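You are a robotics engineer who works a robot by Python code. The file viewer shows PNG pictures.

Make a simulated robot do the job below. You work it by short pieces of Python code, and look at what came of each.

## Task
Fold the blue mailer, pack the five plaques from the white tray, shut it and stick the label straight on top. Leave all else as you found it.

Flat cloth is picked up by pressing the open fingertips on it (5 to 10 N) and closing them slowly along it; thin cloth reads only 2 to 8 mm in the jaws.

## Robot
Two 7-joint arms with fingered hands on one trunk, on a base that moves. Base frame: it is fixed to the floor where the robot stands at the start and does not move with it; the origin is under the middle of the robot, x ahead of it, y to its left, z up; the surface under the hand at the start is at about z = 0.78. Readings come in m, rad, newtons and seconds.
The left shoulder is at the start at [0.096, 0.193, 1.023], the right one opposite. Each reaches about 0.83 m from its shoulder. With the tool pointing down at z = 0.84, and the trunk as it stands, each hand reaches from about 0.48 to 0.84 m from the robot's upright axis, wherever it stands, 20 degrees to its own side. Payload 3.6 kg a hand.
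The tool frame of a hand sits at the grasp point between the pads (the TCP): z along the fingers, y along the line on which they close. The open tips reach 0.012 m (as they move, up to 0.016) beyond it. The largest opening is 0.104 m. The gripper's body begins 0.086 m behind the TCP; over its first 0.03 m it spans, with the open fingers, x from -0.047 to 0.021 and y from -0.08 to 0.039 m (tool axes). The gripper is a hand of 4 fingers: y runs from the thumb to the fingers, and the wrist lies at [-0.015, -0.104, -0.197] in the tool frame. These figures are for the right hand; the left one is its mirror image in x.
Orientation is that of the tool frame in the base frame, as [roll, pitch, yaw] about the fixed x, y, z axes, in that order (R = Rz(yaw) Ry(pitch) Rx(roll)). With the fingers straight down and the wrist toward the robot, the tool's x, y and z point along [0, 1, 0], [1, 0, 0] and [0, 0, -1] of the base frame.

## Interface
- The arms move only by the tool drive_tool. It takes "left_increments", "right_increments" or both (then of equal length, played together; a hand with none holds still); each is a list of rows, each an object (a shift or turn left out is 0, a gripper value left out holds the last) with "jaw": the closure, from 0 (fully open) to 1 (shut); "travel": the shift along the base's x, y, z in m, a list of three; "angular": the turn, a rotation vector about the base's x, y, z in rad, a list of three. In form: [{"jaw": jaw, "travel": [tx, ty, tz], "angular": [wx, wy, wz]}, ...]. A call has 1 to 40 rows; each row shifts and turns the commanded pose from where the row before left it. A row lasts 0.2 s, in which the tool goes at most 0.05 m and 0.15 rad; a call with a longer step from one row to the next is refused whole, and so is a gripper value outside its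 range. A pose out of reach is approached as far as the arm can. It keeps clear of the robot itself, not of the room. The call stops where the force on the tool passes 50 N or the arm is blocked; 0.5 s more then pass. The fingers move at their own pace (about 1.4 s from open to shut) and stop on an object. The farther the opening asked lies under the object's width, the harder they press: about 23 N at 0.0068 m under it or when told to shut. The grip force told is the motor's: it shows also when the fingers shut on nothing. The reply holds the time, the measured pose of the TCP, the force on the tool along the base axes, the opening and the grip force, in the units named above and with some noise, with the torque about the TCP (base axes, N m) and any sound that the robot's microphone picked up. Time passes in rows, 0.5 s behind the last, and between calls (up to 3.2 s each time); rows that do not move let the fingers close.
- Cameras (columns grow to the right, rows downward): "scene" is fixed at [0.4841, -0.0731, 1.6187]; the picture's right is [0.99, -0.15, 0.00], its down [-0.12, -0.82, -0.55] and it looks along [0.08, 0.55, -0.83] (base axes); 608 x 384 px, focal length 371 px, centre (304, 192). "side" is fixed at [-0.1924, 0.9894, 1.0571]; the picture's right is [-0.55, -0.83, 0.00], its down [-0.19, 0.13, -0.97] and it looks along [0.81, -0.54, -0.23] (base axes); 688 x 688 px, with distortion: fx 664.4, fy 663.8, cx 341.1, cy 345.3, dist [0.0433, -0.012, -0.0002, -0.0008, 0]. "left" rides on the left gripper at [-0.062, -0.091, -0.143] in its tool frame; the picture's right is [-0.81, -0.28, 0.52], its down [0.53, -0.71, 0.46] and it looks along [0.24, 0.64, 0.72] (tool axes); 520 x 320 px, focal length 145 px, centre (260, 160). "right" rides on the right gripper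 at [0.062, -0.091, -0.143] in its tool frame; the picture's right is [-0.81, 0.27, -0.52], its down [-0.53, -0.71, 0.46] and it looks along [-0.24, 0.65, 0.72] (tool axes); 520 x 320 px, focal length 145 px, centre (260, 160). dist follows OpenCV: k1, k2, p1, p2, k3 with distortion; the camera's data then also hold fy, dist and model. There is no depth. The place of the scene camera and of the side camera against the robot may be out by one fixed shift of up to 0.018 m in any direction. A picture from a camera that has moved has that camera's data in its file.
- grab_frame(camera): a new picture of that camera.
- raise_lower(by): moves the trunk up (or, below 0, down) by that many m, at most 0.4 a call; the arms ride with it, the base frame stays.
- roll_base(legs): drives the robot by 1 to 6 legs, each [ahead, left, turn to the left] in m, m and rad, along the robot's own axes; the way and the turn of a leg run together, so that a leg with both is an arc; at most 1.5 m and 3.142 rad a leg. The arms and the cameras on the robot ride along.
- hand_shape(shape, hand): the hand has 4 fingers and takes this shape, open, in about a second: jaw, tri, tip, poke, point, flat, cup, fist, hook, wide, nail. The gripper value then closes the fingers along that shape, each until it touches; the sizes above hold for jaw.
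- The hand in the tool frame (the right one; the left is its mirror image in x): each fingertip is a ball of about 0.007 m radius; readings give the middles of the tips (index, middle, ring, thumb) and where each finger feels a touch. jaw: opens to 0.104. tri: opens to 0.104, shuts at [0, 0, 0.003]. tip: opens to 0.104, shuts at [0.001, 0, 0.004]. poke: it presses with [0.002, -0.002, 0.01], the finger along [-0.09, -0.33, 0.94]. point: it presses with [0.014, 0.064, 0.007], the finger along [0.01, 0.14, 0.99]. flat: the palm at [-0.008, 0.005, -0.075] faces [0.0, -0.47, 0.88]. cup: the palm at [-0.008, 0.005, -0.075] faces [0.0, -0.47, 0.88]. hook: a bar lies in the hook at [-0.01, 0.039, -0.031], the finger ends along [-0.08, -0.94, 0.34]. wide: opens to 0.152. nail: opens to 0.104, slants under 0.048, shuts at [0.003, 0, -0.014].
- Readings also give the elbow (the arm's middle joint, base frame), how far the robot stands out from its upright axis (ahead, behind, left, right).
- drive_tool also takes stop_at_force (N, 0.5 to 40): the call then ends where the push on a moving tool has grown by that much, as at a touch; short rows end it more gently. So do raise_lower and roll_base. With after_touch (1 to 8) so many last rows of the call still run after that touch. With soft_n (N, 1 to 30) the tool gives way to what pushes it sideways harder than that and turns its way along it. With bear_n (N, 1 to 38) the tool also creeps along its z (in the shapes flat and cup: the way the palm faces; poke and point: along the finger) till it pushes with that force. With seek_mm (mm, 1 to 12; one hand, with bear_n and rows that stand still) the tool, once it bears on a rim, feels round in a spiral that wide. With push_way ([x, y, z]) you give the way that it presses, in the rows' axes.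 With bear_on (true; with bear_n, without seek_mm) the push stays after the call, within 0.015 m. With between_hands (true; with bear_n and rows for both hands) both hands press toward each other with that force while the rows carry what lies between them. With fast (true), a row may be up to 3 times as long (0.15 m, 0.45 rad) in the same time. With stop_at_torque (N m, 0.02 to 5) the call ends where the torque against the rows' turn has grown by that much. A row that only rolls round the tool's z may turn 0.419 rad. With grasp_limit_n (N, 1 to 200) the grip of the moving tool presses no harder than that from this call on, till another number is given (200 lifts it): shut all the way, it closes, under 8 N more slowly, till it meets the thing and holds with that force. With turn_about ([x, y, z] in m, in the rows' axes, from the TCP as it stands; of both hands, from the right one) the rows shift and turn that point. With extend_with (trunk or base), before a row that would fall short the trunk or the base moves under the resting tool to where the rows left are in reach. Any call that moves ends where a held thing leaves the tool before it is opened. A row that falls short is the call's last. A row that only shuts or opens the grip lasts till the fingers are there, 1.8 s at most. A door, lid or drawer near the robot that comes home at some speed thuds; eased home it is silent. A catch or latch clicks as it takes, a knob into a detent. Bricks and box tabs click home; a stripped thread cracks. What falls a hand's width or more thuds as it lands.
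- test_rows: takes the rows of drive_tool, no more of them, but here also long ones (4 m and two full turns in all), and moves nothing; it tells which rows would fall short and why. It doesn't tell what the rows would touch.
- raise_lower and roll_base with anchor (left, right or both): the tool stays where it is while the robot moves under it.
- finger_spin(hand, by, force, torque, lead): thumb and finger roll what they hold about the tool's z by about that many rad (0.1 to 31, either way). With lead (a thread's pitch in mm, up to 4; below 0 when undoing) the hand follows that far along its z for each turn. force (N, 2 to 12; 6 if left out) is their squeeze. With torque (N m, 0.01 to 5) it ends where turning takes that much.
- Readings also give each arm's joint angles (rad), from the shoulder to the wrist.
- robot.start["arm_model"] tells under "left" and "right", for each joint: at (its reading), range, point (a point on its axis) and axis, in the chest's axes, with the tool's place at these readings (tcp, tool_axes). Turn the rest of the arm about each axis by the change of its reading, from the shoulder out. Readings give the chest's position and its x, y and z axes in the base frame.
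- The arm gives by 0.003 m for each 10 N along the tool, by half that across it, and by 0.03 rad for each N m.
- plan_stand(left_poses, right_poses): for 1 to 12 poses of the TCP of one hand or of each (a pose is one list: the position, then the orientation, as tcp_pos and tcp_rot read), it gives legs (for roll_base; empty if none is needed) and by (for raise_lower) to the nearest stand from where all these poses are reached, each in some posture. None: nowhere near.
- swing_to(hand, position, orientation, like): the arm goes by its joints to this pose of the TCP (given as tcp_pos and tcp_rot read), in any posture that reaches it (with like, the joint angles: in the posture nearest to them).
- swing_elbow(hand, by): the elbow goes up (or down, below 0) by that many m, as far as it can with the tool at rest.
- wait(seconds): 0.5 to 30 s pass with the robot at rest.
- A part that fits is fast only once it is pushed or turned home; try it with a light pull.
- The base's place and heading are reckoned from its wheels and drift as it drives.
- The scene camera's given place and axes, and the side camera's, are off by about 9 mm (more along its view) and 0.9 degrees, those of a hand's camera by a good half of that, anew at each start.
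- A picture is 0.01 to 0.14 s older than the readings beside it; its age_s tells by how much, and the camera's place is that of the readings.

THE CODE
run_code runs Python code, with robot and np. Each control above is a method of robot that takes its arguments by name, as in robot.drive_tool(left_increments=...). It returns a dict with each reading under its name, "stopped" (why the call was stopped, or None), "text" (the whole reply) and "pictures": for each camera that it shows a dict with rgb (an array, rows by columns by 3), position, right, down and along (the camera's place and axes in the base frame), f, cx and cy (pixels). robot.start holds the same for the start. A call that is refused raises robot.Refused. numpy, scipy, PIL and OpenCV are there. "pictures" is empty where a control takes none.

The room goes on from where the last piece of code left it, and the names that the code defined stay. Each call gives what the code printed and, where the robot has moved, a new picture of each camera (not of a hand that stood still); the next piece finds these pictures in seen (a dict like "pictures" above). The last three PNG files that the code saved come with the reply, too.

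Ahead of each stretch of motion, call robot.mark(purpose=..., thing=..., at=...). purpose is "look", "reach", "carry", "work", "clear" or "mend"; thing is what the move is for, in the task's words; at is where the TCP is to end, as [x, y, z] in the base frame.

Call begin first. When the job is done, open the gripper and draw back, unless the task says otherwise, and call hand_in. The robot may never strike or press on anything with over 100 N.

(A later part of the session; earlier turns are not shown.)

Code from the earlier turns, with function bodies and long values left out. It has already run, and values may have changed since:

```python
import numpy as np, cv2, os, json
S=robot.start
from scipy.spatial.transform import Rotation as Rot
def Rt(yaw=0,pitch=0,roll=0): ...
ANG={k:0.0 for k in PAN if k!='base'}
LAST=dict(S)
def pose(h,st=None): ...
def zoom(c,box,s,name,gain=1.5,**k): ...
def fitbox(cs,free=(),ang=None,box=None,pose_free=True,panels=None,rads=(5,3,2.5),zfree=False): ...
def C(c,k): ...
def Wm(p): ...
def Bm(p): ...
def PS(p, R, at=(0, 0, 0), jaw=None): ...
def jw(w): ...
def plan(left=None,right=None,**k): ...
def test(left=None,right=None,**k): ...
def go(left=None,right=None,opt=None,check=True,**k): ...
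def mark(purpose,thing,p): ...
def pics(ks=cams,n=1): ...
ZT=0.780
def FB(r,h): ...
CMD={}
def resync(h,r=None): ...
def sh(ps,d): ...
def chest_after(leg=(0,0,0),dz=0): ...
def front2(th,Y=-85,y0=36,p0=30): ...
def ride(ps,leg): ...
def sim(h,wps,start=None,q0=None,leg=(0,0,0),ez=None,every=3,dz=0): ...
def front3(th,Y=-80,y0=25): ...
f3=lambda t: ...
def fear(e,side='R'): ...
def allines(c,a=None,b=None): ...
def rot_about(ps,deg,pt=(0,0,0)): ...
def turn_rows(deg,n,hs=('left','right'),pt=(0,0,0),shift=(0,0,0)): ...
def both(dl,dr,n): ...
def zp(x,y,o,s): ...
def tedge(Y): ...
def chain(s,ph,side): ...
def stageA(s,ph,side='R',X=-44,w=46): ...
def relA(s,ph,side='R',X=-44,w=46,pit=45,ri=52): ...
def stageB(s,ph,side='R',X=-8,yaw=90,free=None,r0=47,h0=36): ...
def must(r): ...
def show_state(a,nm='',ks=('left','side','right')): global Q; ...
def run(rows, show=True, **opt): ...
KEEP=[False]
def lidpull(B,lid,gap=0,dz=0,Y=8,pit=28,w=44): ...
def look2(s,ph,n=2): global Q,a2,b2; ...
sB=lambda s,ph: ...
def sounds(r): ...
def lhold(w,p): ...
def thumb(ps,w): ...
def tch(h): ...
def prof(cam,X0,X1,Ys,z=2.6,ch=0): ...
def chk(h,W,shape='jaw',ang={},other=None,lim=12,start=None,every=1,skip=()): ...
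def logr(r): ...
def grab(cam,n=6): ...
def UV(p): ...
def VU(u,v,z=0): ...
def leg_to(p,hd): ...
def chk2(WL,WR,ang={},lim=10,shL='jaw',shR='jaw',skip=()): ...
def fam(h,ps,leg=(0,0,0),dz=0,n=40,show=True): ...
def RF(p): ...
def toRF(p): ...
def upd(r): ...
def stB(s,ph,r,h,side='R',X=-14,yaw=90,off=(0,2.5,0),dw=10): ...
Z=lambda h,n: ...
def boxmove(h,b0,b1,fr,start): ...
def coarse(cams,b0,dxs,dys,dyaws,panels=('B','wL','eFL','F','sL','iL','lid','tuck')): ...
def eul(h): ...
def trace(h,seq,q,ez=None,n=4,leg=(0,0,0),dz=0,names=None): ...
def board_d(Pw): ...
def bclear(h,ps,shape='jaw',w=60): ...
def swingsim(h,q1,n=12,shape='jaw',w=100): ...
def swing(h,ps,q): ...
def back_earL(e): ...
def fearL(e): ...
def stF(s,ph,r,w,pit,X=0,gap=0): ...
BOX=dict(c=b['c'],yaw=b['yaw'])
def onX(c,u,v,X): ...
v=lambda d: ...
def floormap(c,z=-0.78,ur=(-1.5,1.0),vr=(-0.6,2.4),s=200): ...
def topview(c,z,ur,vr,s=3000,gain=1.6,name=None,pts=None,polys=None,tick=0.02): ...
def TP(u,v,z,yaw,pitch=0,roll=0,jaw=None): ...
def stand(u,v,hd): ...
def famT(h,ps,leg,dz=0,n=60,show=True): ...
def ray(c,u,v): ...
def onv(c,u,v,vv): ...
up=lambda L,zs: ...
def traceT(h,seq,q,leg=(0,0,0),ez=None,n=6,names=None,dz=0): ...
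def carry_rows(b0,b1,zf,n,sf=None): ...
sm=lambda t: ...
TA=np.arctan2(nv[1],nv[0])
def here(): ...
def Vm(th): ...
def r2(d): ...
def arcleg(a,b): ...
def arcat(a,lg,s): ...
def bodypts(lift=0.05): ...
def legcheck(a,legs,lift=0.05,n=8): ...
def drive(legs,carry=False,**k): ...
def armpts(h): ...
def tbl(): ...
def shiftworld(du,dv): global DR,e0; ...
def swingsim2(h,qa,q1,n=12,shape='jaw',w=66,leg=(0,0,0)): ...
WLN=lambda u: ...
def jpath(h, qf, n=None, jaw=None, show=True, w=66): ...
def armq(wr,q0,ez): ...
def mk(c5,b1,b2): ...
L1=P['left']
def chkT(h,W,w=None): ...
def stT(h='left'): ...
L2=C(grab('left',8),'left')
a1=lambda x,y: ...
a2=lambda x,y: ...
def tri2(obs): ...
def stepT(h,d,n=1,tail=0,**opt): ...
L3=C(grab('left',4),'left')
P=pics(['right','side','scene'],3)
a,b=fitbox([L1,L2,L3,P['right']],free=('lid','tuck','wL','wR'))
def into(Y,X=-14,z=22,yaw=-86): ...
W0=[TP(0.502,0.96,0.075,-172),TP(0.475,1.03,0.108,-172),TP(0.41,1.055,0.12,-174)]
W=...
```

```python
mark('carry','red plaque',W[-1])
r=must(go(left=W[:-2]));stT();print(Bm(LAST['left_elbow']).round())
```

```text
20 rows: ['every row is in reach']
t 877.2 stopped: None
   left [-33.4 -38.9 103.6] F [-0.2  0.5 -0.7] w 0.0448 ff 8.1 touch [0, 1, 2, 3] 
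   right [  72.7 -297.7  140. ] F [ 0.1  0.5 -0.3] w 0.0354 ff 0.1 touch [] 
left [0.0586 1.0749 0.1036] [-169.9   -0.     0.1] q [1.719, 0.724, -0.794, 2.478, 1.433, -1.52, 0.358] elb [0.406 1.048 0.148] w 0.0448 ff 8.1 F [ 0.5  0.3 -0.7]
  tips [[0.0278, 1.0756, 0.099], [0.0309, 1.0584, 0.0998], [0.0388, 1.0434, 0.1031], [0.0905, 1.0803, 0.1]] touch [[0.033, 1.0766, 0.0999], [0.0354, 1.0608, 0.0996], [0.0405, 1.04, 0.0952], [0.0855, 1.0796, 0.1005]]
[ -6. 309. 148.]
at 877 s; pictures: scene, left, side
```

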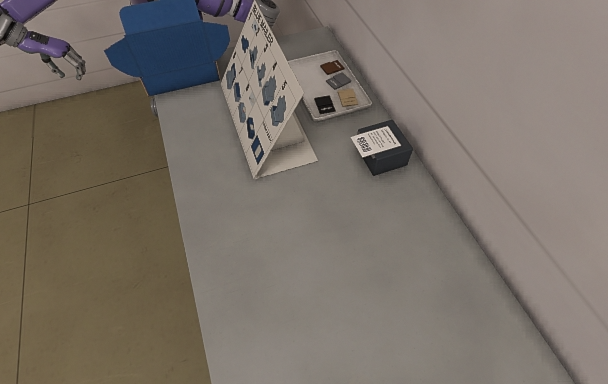

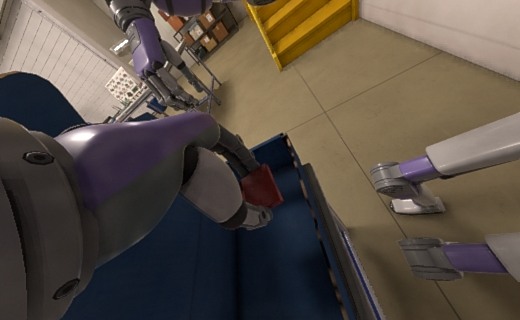

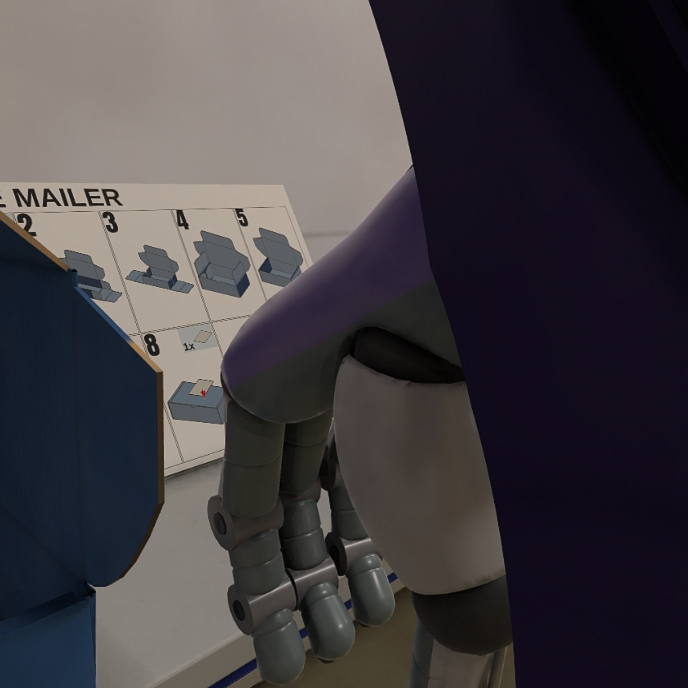

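```python
def setdown(zmax,wopen=58):
    z=Bm(CMD['left'][0])[2];n=int(np.ceil((z-zmax)/2.5))
    r=stepT('left',[0,0,zmax-z],n,stop_at_force=2);print('down',r['stopped'],Bm(pose('left')[0]).round(1),FB(r,'left').round(1))
    KEEP[0]=False
    r=run({'left_increments':[dict(jaw=jw(wopen))]},show=False);print('open',r['left_gripper_width'],[i for i,t in enumerate(r.get('left_touch') or []) if t]);resync('left')
r=must(go(left=W[-2:]));print(Bm(LAST['left_elbow']).round())
setdown(12.5)
L4=C(grab('left',3),'left');zoom(L4,(190,120,350,270),6,'/tmp/z1.png',2.2)
```

```text
4 rows: ['every row is in reach']
  !! left off its command by [ 0.5 -2.6 -3.4]
t 878.4 stopped: None
   left [-13.5 -44.6  18.6] F [-0.1  0.2 -0.3] w 0.0448 ff 8.1 touch [0, 1, 2, 3] 
   right [  72.7 -297.8  139.9] F [-0.   0.9  0.3] w 0.0354 ff 0.0 touch [] 
[-37. 325. 105.]
  >> ["stopped in row 4 (left hand): the force on the tool changed by as much as was asked; the commanded pose now lies on the row's line, as far along as the tool got"]
down stopped in row 4 (left hand): the force on the tool changed by as much as was asked; the commanded pose now lies on the row's line, as far along as the tool got [-13.6 -43.2  16.1] [ 0.1  0.2 -0.6]
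open 0.0579 []
at 881 s; pictures: scene, left, side, z1.png
```

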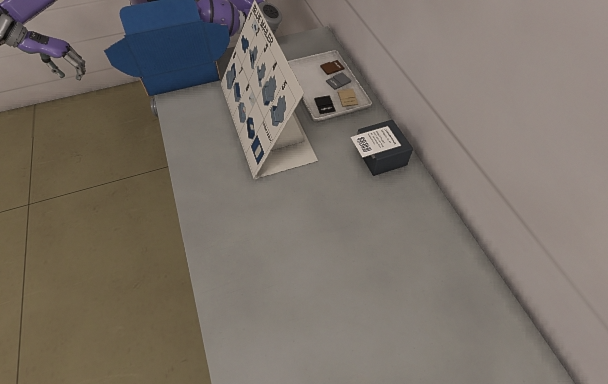

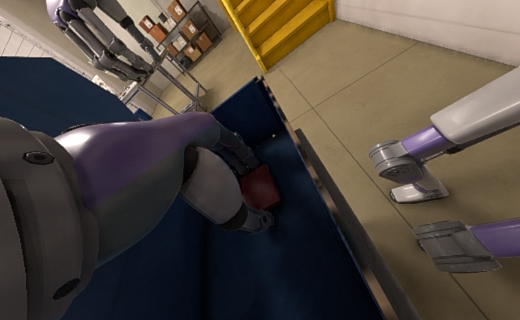

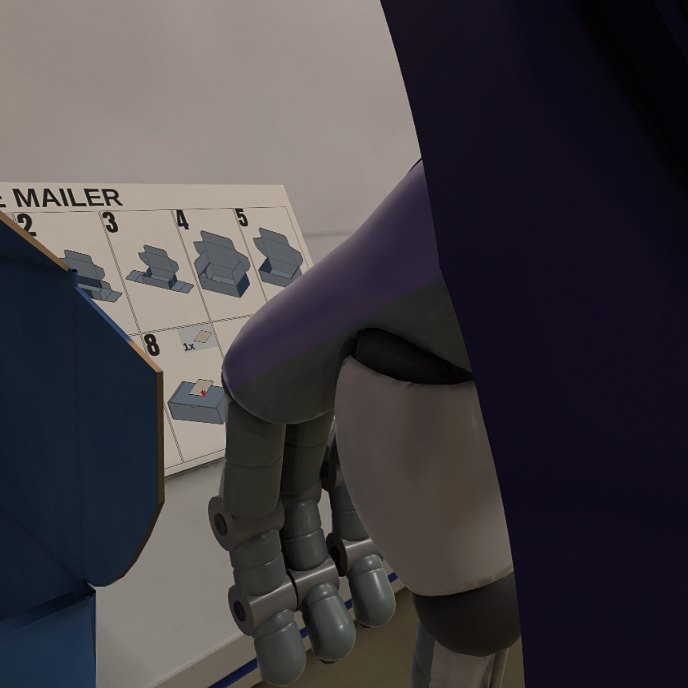

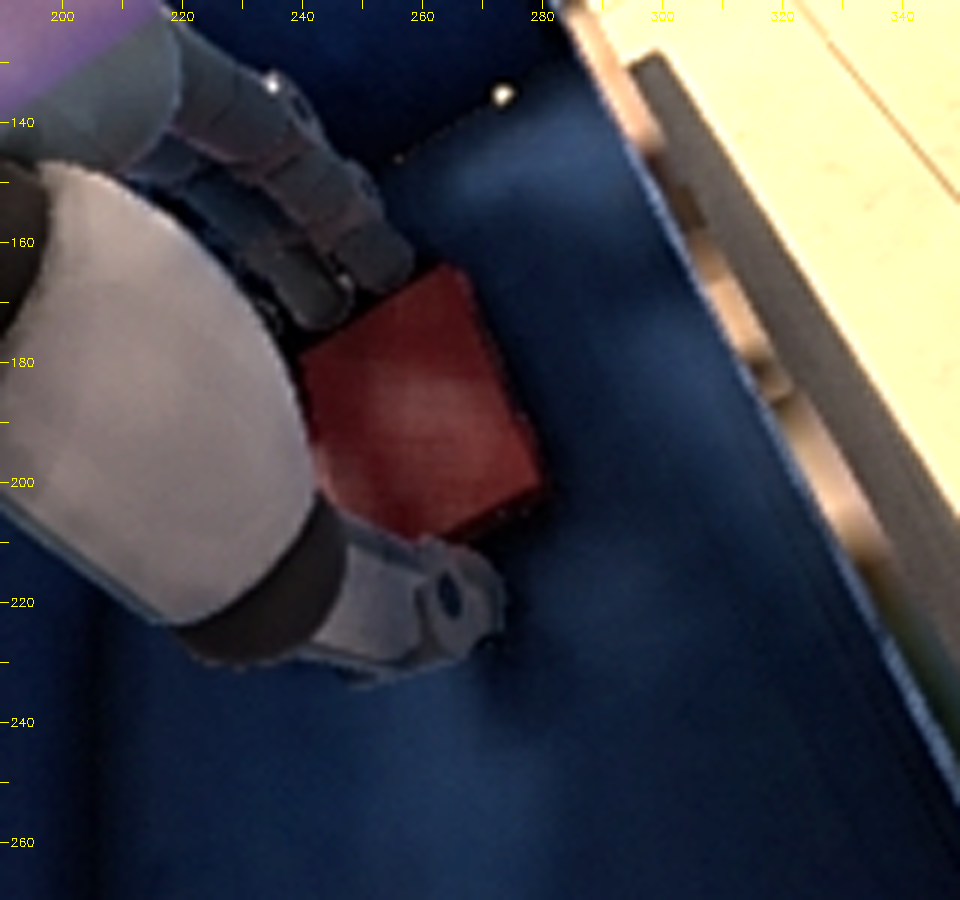

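```python
def outof(Y):
    L=into(Y)[::-1];return [sh(pose('left'),[-2,0,16])]+L[1:]
g=TP(0.5865,0.8833,0.040,-83.5,jaw=jw(58))
W=outof(-42)+[TP(0.41,1.05,0.122,-165),TP(0.50,1.0,0.11,-135),TP(0.565,0.92,0.085,-98),TP(0.585,0.886,0.058,-85),g]
chkT('left',W);mark('reach','brown plaque',g)
r=must(go(left=W));stT()
L5=C(grab('left',6),'left')
zoom(L5,(170,120,350,290),6,'/tmp/z1.png',1.3)
def tipsT(h='left'):
    p,R=pose(h);return [UV(p+R@np.array(t)) for t in LAST[h+'_fingertips']]
topview(L5,0.0125,(0.44,0.68),(0.66,0.96),s=3800,gain=1.3,name='/tmp/z2.png',pts=tipsT());
```

```text
board 49 forearm-board 37 hand umax 0.642 elbow umax 0.572 []
32 rows: ['every row is in reach']
t 887.9 stopped: None
   left [157.4 489.8  39. ] F [-0.7  0.5  0.7] w 0.0581 ff 0.1 touch [] 
   right [  72.6 -297.8  140. ] F [-0.3 -0.8 -0.4] w 0.0354 ff 0.0 touch [] 
left [0.5873 0.8841 0.039 ] [-83.7  -0.2  -0.2] q [0.618, 2.096, -0.66, 1.616, 2.281, -0.319, -0.122] elb [0.529 1.229 0.387] w 0.0581 ff 0.1 F [0.4 0.8 0.7]
  tips [[0.5856, 0.8472, 0.0345], [0.6022, 0.8499, 0.0344], [0.6191, 0.8506, 0.0385], [0.5833, 0.9221, 0.0356]] touch []
at 888 s; pictures: scene, left, side, z1.png, z2.png
```

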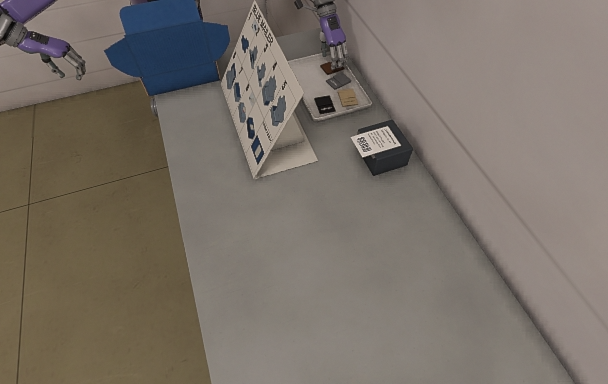

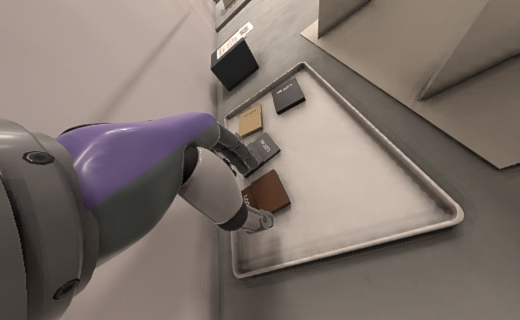

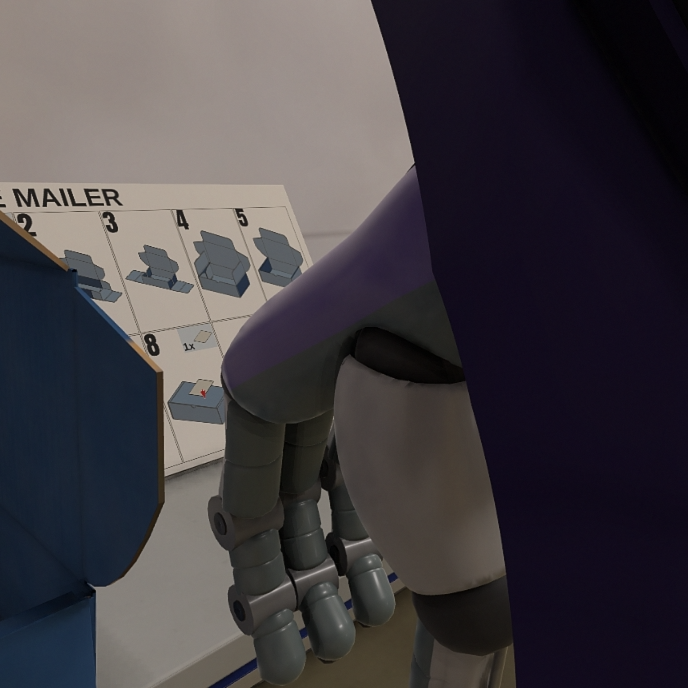

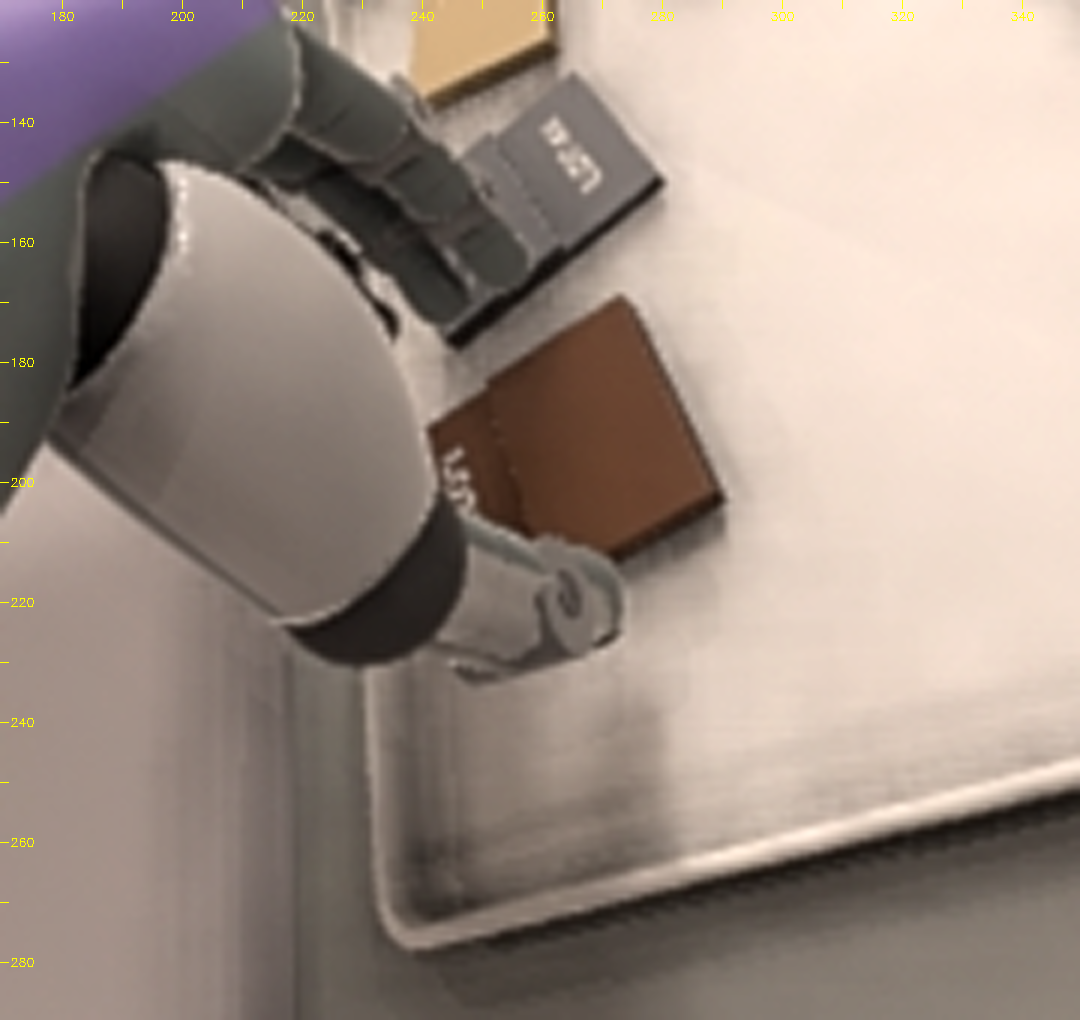

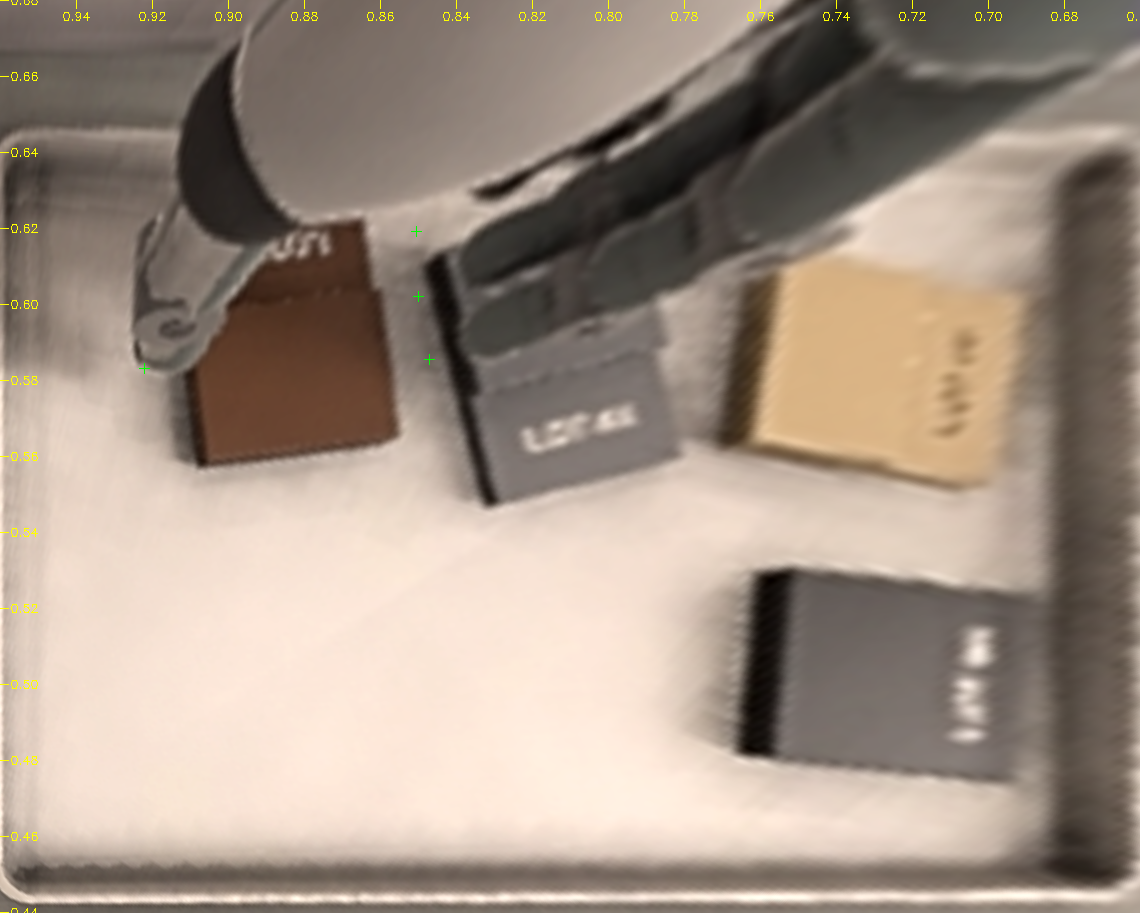

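```python
def pick(u,v,hd,name,w=58):
    g=TP(u,v,0.0235,hd,jaw=jw(w));mark('reach',name,TP(u,v,0.016,hd))
    r=must(run(plan(left=[g],v=0.008),show=False))
    r=stepT('left',[0,0,-10],5,stop_at_force=2.5);print(r['stopped']);stT()
    z=UV(pose('left')[0])[2]
    if z>0.0185:raise RuntimeError('stopped high')
    r=run({'left_increments':[dict(travel=[0,0,-0.0008]),dict(jaw=jw(30))]},grasp_limit_n=8,show=False);stT()
    KEEP[0]=True;mark('carry',name,Wm([0,0,20]))
    r=stepT('left',[0,0,24],3);print(r['stopped']);stT()
    c=C(grab('left',3),'left');zoom(c,(190,130,330,260),6,'/tmp/z1.png',1.4);return c
L6=pick(0.5845,0.8835,-83.5,'brown plaque')
```

```text
>> ["stopped in row 5 (left hand): the force on the tool changed by as much as was asked; the commanded pose now lies on the row's line, as far along as the tool got"]
stopped in row 5 (left hand): the force on the tool changed by as much as was asked; the commanded pose now lies on the row's line, as far along as the tool got
left [0.5832 0.8838 0.0165] [-83.8  -0.2  -0.2] q [0.555, 2.066, -0.646, 1.62, 2.246, -0.258, -0.094] elb [0.529 1.219 0.375] w 0.058 ff 0.0 F [-0.8  0.1  1.4]
  tips [[0.5813, 0.8469, 0.012], [0.5979, 0.8496, 0.0119], [0.6149, 0.8503, 0.016], [0.5788, 0.9206, 0.013]] touch [[0.5791, 0.8445, 0.0056], None, None, [0.5751, 0.9244, 0.0042]]
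left [0.5834 0.8843 0.017 ] [-83.8  -0.3  -0.1] q [0.56, 2.068, -0.651, 1.621, 2.246, -0.258, -0.096] elb [0.529 1.221 0.374] w 0.0478 ff 8.1 F [-0.5 -0.4  3.4]
  tips [[0.5809, 0.8535, 0.0139], [0.598, 0.8557, 0.013], [0.6129, 0.862, 0.0171], [0.5796, 0.9178, 0.013]] touch [[0.5803, 0.8597, 0.0124], [0.5958, 0.861, 0.0116], [0.6143, 0.8636, 0.0107], [0.5791, 0.9164, 0.0094]]
None
left [0.5828 0.8844 0.0382] [-83.8  -0.2  -0.1] q [0.616, 2.098, -0.656, 1.628, 2.257, -0.312, -0.094] elb [0.527 1.231 0.389] w 0.0463 ff 8.2 F [ 0.6  0.6 -0.2]
  tips [[0.5803, 0.8537, 0.035], [0.5975, 0.8558, 0.0342], [0.6123, 0.8621, 0.0382], [0.5788, 0.9157, 0.0353]] touch [[0.5788, 0.8593, 0.0348], [0.5963, 0.8618, 0.0339], [0.6158, 0.8642, 0.0296], [0.5803, 0.9107, 0.0348]]
at 892 s; pictures: scene, left, side, z1.png
```

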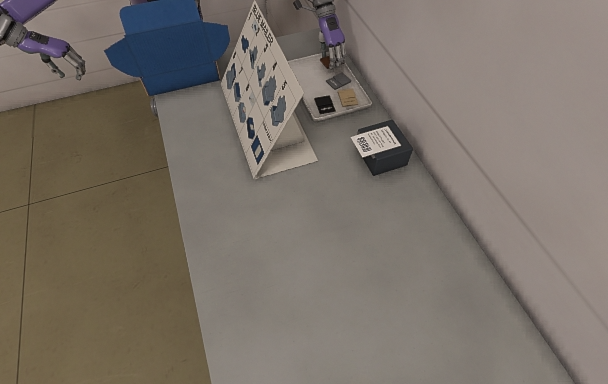

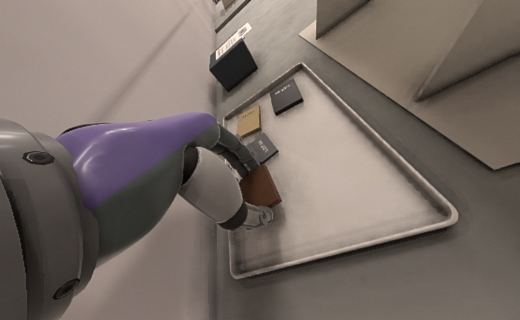

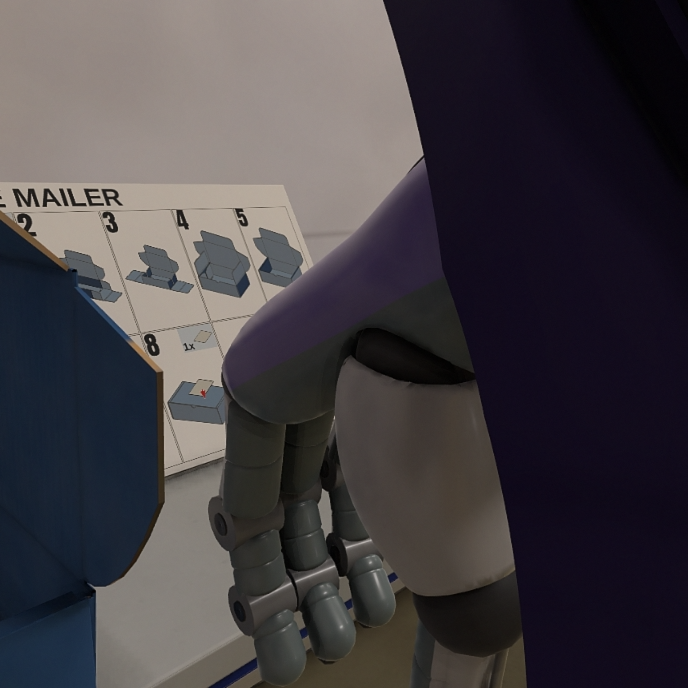

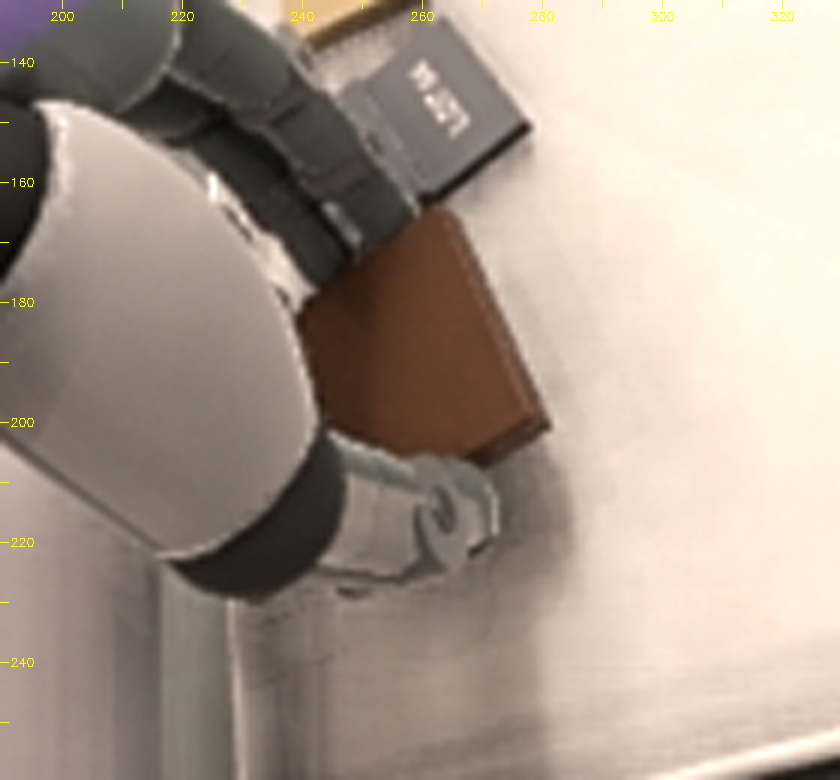

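```python
W0=[TP(0.57,0.915,0.075,-96),TP(0.51,0.995,0.108,-135),TP(0.41,1.052,0.12,-168)]
W=W0+into(-43,X=-19,z=35);chkT('left',W,w=48);q=sim('left',W,every=4)
mark('carry','brown plaque',sh(W[-1],[0,0,-11]))
r=must(go(left=W));stT();print(Bm(LAST['left_elbow']).round())
setdown(20)
L4=C(grab('left',3),'left');zoom(L4,(190,120,350,270),6,'/tmp/z1.png',2.2)
```

```text
board 53 forearm-board 36 hand umax 0.648 elbow umax 0.572 []
   0 [158. 486.  39.] q [ 0.62  2.1  -0.66  1.63  2.26 -0.32 -0.1 ] err 0.0 dq 0.00 elb [-189.  431.  387.] d 0.455
   4 [118. 468.  80.] q [ 1.06  2.08 -0.85  1.7   2.33 -0.58 -0.48] err 0.0 dq 0.10 elb [-250.  446.  375.] d 0.441
   8 [ 74. 439. 100.] q [ 1.33  2.09 -0.97  1.74  2.43 -0.83 -0.87] err 0.0 dq 0.09 elb [-286.  452.  360.] d 0.431
  12 [ 30. 393. 112.] q [ 1.47  2.11 -1.    1.84  2.49 -1.06 -1.16] err 0.0 dq 0.06 elb [-304.  453.  352.] d 0.410
  16 [-10. 313. 120.] q [ 1.51  2.09 -0.92  2.05  2.49 -1.21 -1.29] err 0.0 dq 0.06 elb [-303.  455.  346.] d 0.363
  20 [-16. 179. 126.] q [ 1.35  1.82 -0.53  2.31  2.31 -1.13 -0.85] err 0.0 dq 0.17 elb [-231.  466.  311.] d 0.295
  24 [-26.  54. 131.] q [ 1.57  1.06 -0.46  2.48  1.78 -1.48  0.04] err 0.0 dq 0.16 elb [-72. 397. 170.] d 0.252
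  28 [-34. -40.  99.] q [ 1.69  0.72 -0.79  2.48  1.42 -1.53  0.35] err 0.0 dq 0.07 elb [ -6. 308. 142.] d 0.251
  31 [-19. -43.  35.] q [ 1.52  0.76 -0.87  2.41  1.3  -1.39  0.09] err 0.0 dq 0.14 elb [-33. 323. 109.] d 0.271
31 rows: ['every row is in reach']
t 899.2 stopped: None
   left [-18.7 -41.1  33.8] F [0.1 0.2 0.7] w 0.0458 ff 8.0 touch [0, 1, 3] 
   right [  72.7 -297.9  139.9] F [-0.2  0.9  0. ] w 0.0354 ff 0.1 touch [] 
left [0.0564 1.0602 0.0338] [-175.7    0.1    0.2] q [1.515, 0.766, -0.871, 2.409, 1.292, -1.393, 0.086] elb [0.422 1.075 0.108] w 0.0458 ff 8.0 F [ 0.2 -0.1  0.7]
  tips [[0.0257, 1.0637, 0.0304], [0.0272, 1.0482, 0.0302], [0.0354, 1.0303, 0.035], [0.0878, 1.063, 0.0311]] touch [[0.0305, 1.0648, 0.0296], [0.0328, 1.0481, 0.0295], None, [0.0836, 1.0619, 0.0316]]
[-34. 325. 108.]
  >> ["stopped in row 7 (left hand): the force on the tool changed by as much as was asked; the commanded pose now lies on the row's line, as far along as the tool got"]
down stopped in row 7 (left hand): the force on the tool changed by as much as was asked; the commanded pose now lies on the row's line, as far along as the tool got [-18.1 -40.7  25.1] [ 0.7 -0.4  3.4]
open 0.0572 []
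at 903 s; pictures: scene, left, side, z1.png
```

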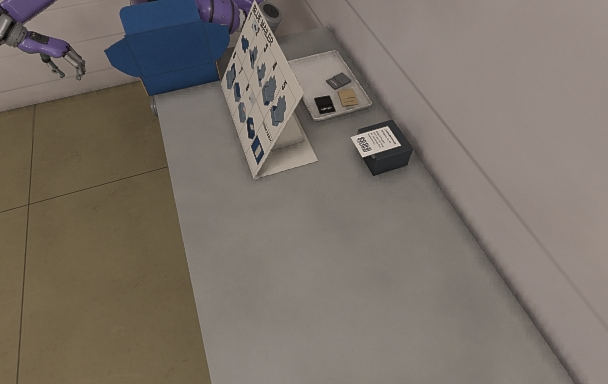

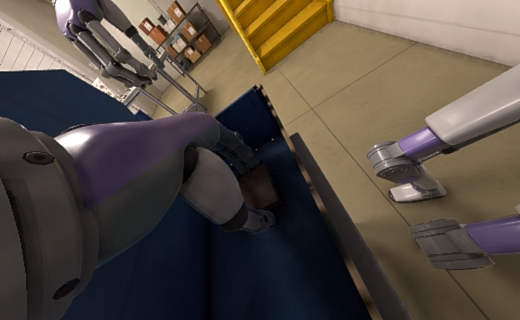

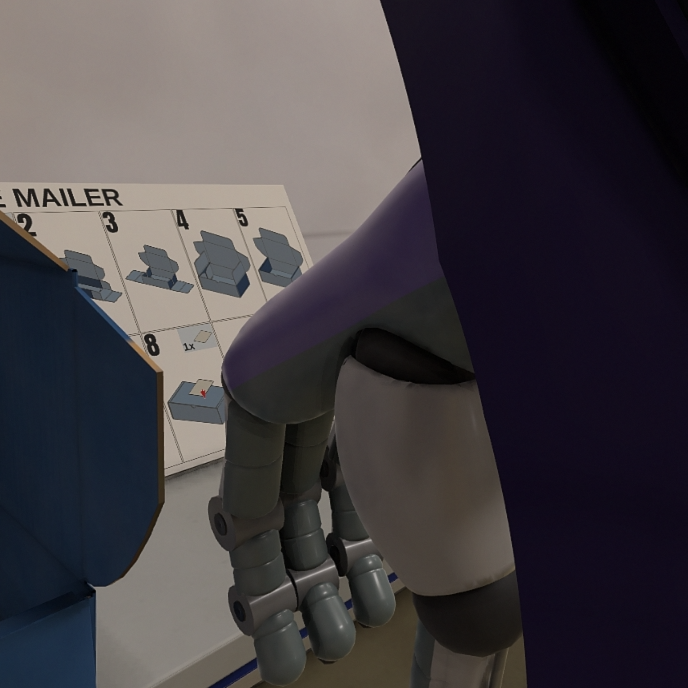

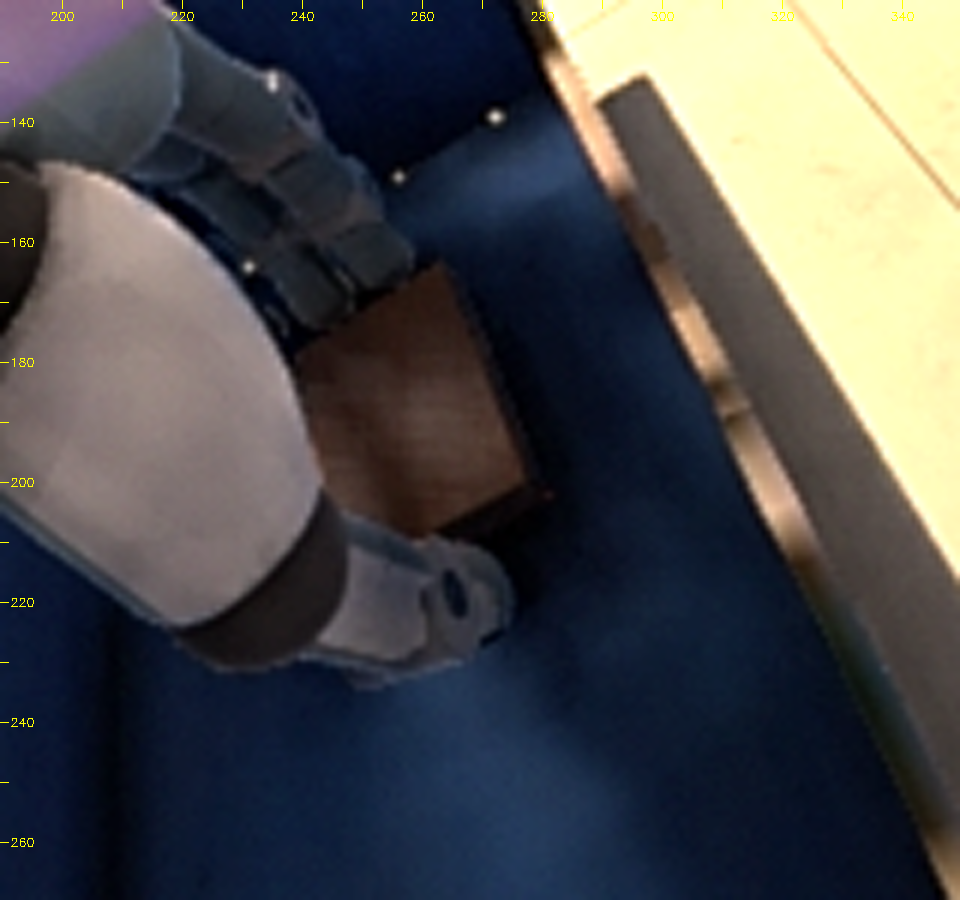

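```python
g=TP(0.5912,0.8112,0.040,-76,jaw=jw(60))
W=outof(-42)+[TP(0.41,1.05,0.122,-168),TP(0.50,0.98,0.11,-140),TP(0.565,0.87,0.085,-96),TP(0.589,0.817,0.058,-78),g]
chkT('left',W);mark('reach','grey plaque',g)
r=must(go(left=W));stT()
L7=C(grab('left',6),'left')
topview(L7,0.0125,(0.44,0.68),(0.64,0.90),s=3800,gain=1.3,name='/tmp/z2.png',pts=tipsT());
```

```text
board 48 forearm-board 36 hand umax 0.645 elbow umax 0.573 []
34 rows: ['every row is in reach']
  !! left off its command by [-0.1 -4.4 -0. ]
t 909.9 stopped: None
   left [230.2 489.3  40. ] F [ 0.5  0.2 -0.8] w 0.0586 ff 0.1 touch [] 
   right [  72.9 -297.8  139.9] F [-0.6 -0.4 -0.2] w 0.0354 ff 0.1 touch [] 
left [0.5868 0.8113 0.04  ] [-75.7   0.1  -0.3] q [0.185, 2.08, -0.225, 1.368, 2.129, -0.405, 0.199] elb [0.516 1.167 0.366] w 0.0586 ff 0.1 F [ 0.3 -0.4 -0.8]
  tips [[0.5898, 0.7744, 0.0364], [0.606, 0.779, 0.0359], [0.6223, 0.7819, 0.0404], [0.5769, 0.8469, 0.0381]] touch []
at 910 s; pictures: scene, left, side, z2.png
```

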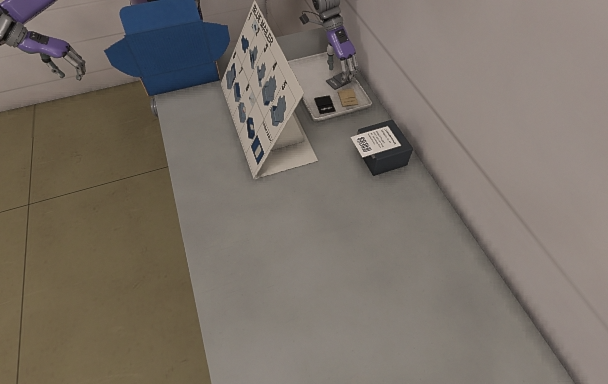

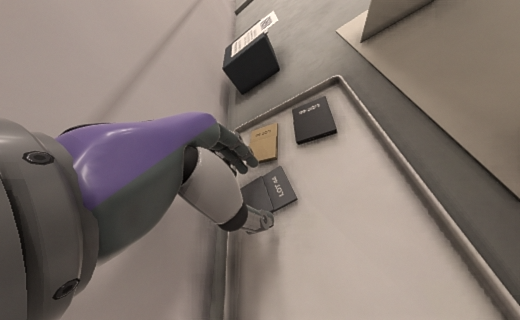

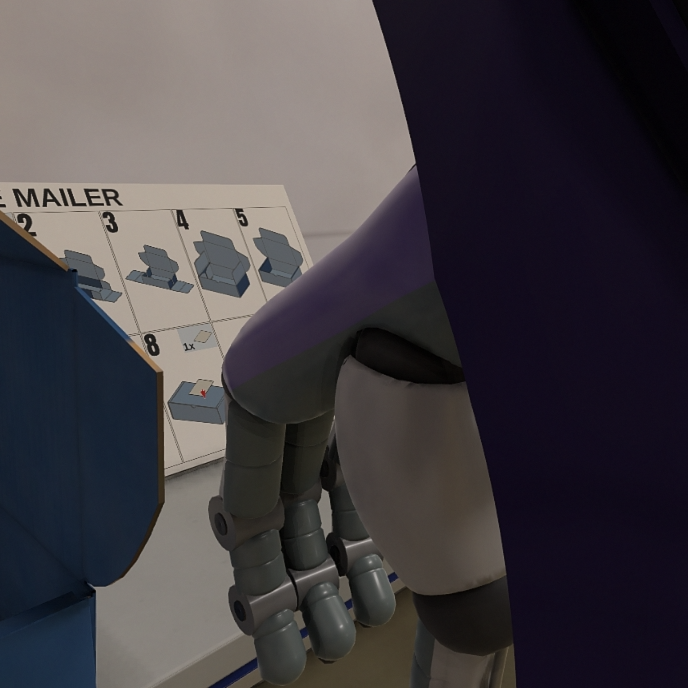

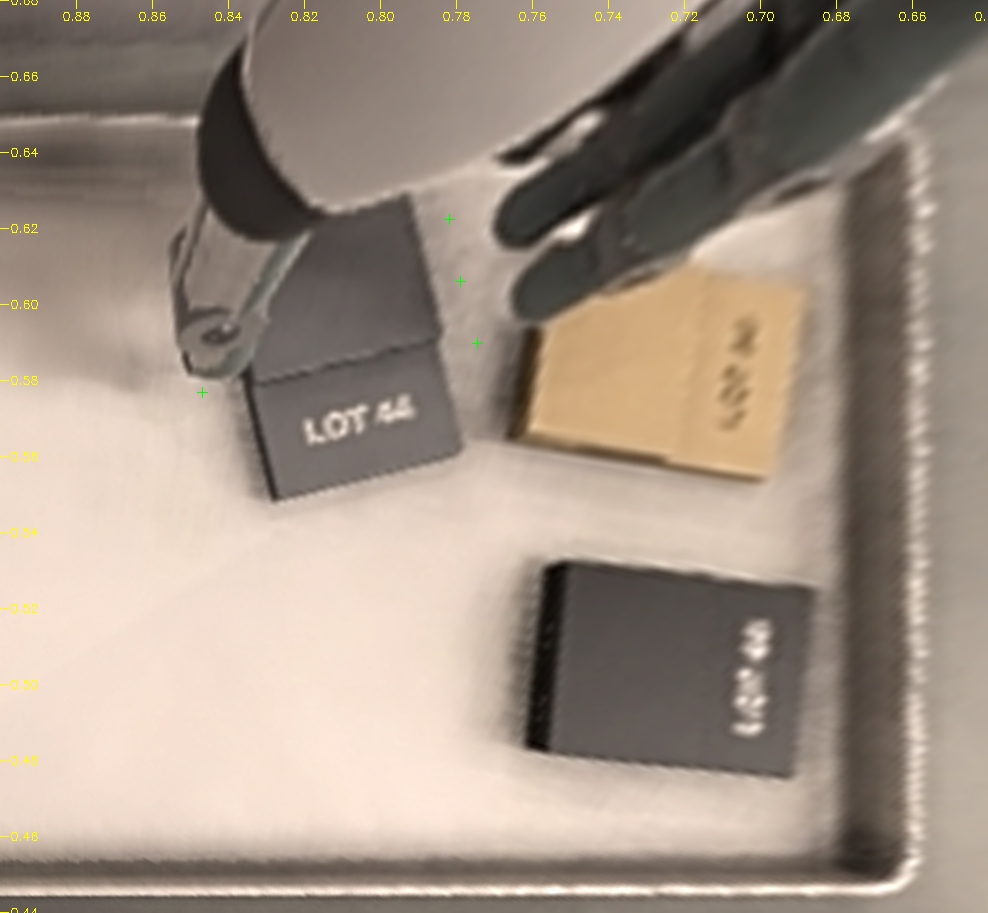

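```python
r=robot.grab_frame(camera='left');print([k for k in r]);print(r['text'][:300])
c0=S['pictures']['left'];p0,R0_=pose('left',S)
Ac=lambda c:np.array([c['right'],c['down'],c['along']]).T
c=r['pictures']['left'];Rn=Ac(c)@Ac(c0).T@R0_;pn=np.array(c['position'])-Rn@R0_.T@(np.array(c0['position'])-p0)
print(UV(pn).round(4),UV(CMD['left'][0]).round(4),UV(pose('left')[0]).round(4))
```

```text
['stopped', 'text', 'taken', 'pictures']
taken
[0.5857 0.8119 0.0407] [0.5912 0.8112 0.04  ] [0.5868 0.8113 0.04  ]
at 910 s; pictures: none, as the robot has not moved
```

```python
def camtcp(h):
    c=robot.grab_frame(camera=h)['pictures'][h];c0=S['pictures'][h];p0,Ra=pose(h,S)
    Rn=Ac(c)@Ac(c0).T@Ra;return np.array(c['position'])-Rn@Ra.T@(np.array(c0['position'])-p0),Rot.from_matrix(Rn).as_matrix()
def settle(h):
    p,R=camtcp(h);print('settle',h,((p-pose(h)[0])*1000).round(1),'vs cmd',((p-CMD[h][0])*1000).round(1));CMD[h]=(p,pose(h)[1])
settle('left')
L8=pick(0.593,0.8108,-76,'grey plaque',w=59)
```

```text
settle left [-1.2  0.4  0.8] vs cmd [-5.5 -0.4  0.7]
  >> ["stopped in row 5 (left hand): the force on the tool changed by as much as was asked; the commanded pose now lies on the row's line, as far along as the tool got"]
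stopped in row 5 (left hand): the force on the tool changed by as much as was asked; the commanded pose now lies on the row's line, as far along as the tool got
left [0.5967 0.8105 0.0142] [-75.8  -0.4   0.2] q [0.096, 2.058, -0.197, 1.333, 2.154, -0.351, 0.162] elb [0.516 1.159 0.352] w 0.0588 ff 0.1 F [-0.1  0.   1.5]
  tips [[0.5997, 0.7735, 0.0108], [0.6159, 0.7781, 0.0105], [0.6322, 0.781, 0.0151], [0.5872, 0.8469, 0.0116]] touch [None, None, None, [0.5828, 0.8501, 0.002]]
left [0.5966 0.81   0.0147] [-75.8  -0.4   0.2] q [0.094, 2.058, -0.195, 1.333, 2.152, -0.351, 0.162] elb [0.516 1.159 0.352] w 0.0487 ff 7.4 F [-0.6  0.1  2.9]
  tips [[0.5982, 0.7804, 0.0108], [0.6143, 0.7846, 0.0111], [0.6294, 0.7901, 0.0158], [0.5882, 0.8442, 0.0117]] touch [[0.5963, 0.7856, 0.011], [0.6127, 0.791, 0.0109], [0.6289, 0.794, 0.0106], [0.5866, 0.8417, 0.0081]]
None
left [0.5956 0.8108 0.0377] [-75.8  -0.4   0.3] q [0.175, 2.072, -0.225, 1.346, 2.149, -0.401, 0.161] elb [0.514 1.169 0.365] w 0.0457 ff 8.3 F [ 1.3 -0.2  0.3]
  tips [[0.5967, 0.7797, 0.0337], [0.614, 0.7837, 0.0339], [0.629, 0.7908, 0.038], [0.5881, 0.8413, 0.0341]] touch [[0.5963, 0.7842, 0.0346], [0.6119, 0.7888, 0.0334], [0.6283, 0.7931, 0.0333], [0.5884, 0.8374, 0.0344]]
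at 914 s; pictures: scene, left, side, z1.png
```

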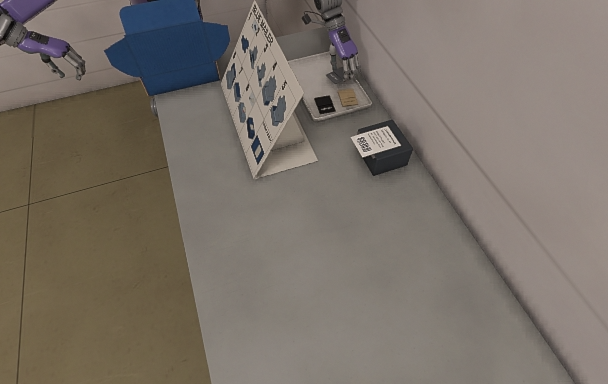

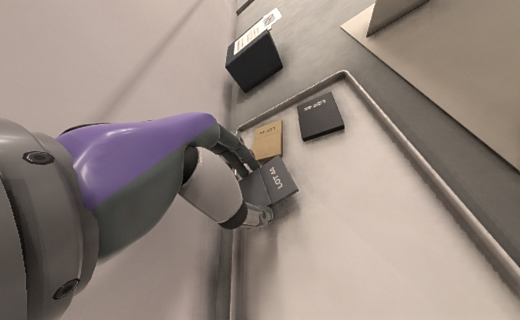

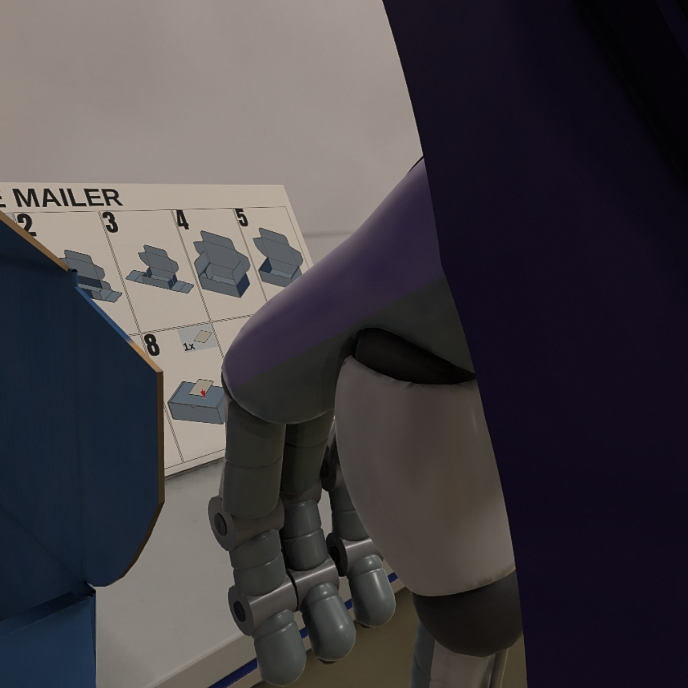

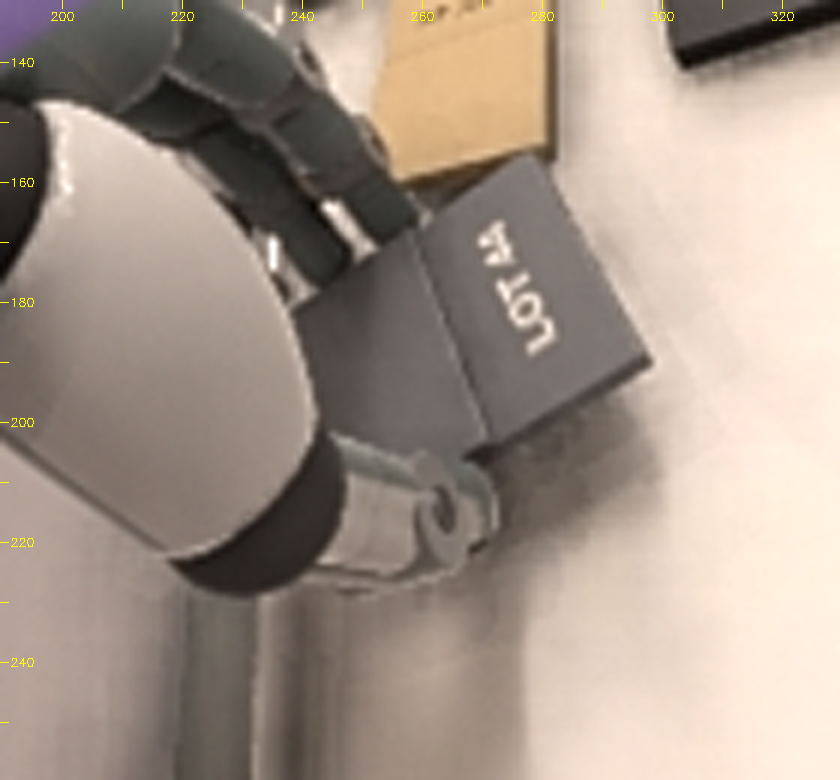

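```python
settle('left')
def intoL(Y=47,X=-4,z=24): return [PS([-12,205,124],Rt(-87)),PS([-13,110,128],Rt(-82)),PS([-11,Y+5,104],Rt(-79)),PS([-10,Y,62],Rt(-80)),PS([X,Y,z],Rt(-85))]
W0=[TP(0.575,0.86,0.078,-92),TP(0.51,0.98,0.108,-138),TP(0.41,1.05,0.12,-168)]
W=W0+intoL();chkT('left',W,w=48);chk('left',W,lim=22);q=sim('left',W,every=3);print(test(left=W))
```

```text
settle left [-1.2  0.1  0.3] vs cmd [-2.3  0.2  1. ]
board 50 forearm-board 58 hand umax 0.652 elbow umax 0.573 []
   26 [-11.  55. 109.] ['flange-tuck 20', 'wrist-tuck 17']
   27 [-11.  49.  90.] ['wrist-tuck 16']
   30 [-4. 47. 24.] ['th-base 12', 'f-base 11', 'th-tL 17', 'th-iL 17', 'f-table 14']
   0 [230. 497.  38.] q [ 0.19  2.08 -0.24  1.36  2.15 -0.39  0.17] err 0.0 dq 0.02 elb [-126.  418.  364.] d 0.503
   3 [195. 483.  70.] q [ 0.58  2.   -0.42  1.48  2.14 -0.54 -0.1 ] err 0.0 dq 0.14 elb [-179.  441.  362.] d 0.483
   6 [155. 466.  87.] q [ 0.95  1.98 -0.65  1.57  2.24 -0.68 -0.43] err 0.0 dq 0.12 elb [-221.  453.  354.] d 0.466
   9 [112. 447.  98.] q [ 1.21  2.   -0.83  1.63  2.37 -0.84 -0.78] err 0.0 dq 0.11 elb [-254.  458.  349.] d 0.453
  12 [ 69. 419. 107.] q [ 1.36  2.04 -0.93  1.71  2.46 -1.   -1.06] err 0.0 dq 0.08 elb [-277.  458.  347.] d 0.437
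  15 [ 21. 371. 115.] q [ 1.46  2.1  -0.96  1.88  2.5  -1.14 -1.25] err 0.0 dq 0.07 elb [-300.  455.  350.] d 0.402
  18 [-11. 298. 121.] q [ 1.48  2.08 -0.87  2.09  2.5  -1.19 -1.27] err 0.0 dq 0.07 elb [-298.  456.  348.] d 0.353
  21 [-12. 199. 124.] q [ 1.34  1.89 -0.57  2.28  2.37 -1.11 -0.96] err 0.0 dq 0.13 elb [-244.  465.  325.] d 0.305
  24 [-13. 109. 128.] q [ 1.28  1.26 -0.19  2.42  1.91 -1.44 -0.2 ] err 0.0 dq 0.35 elb [-128.  438.  182.] d 0.267
  27 [-11.  49.  90.] q [ 1.42  1.04 -0.47  2.48  1.61 -1.45  0.03] err 0.0 dq 0.07 elb [-81. 396. 143.] d 0.250
  30 [-4. 47. 24.] q [ 1.22  1.05 -0.54  2.43  1.48 -1.32 -0.2 ] err 0.0 dq 0.09 elb [-104.  401.  118.] d 0.265
30 rows: ['every row is in reach']
True
at 914 s; pictures: scene, side
```

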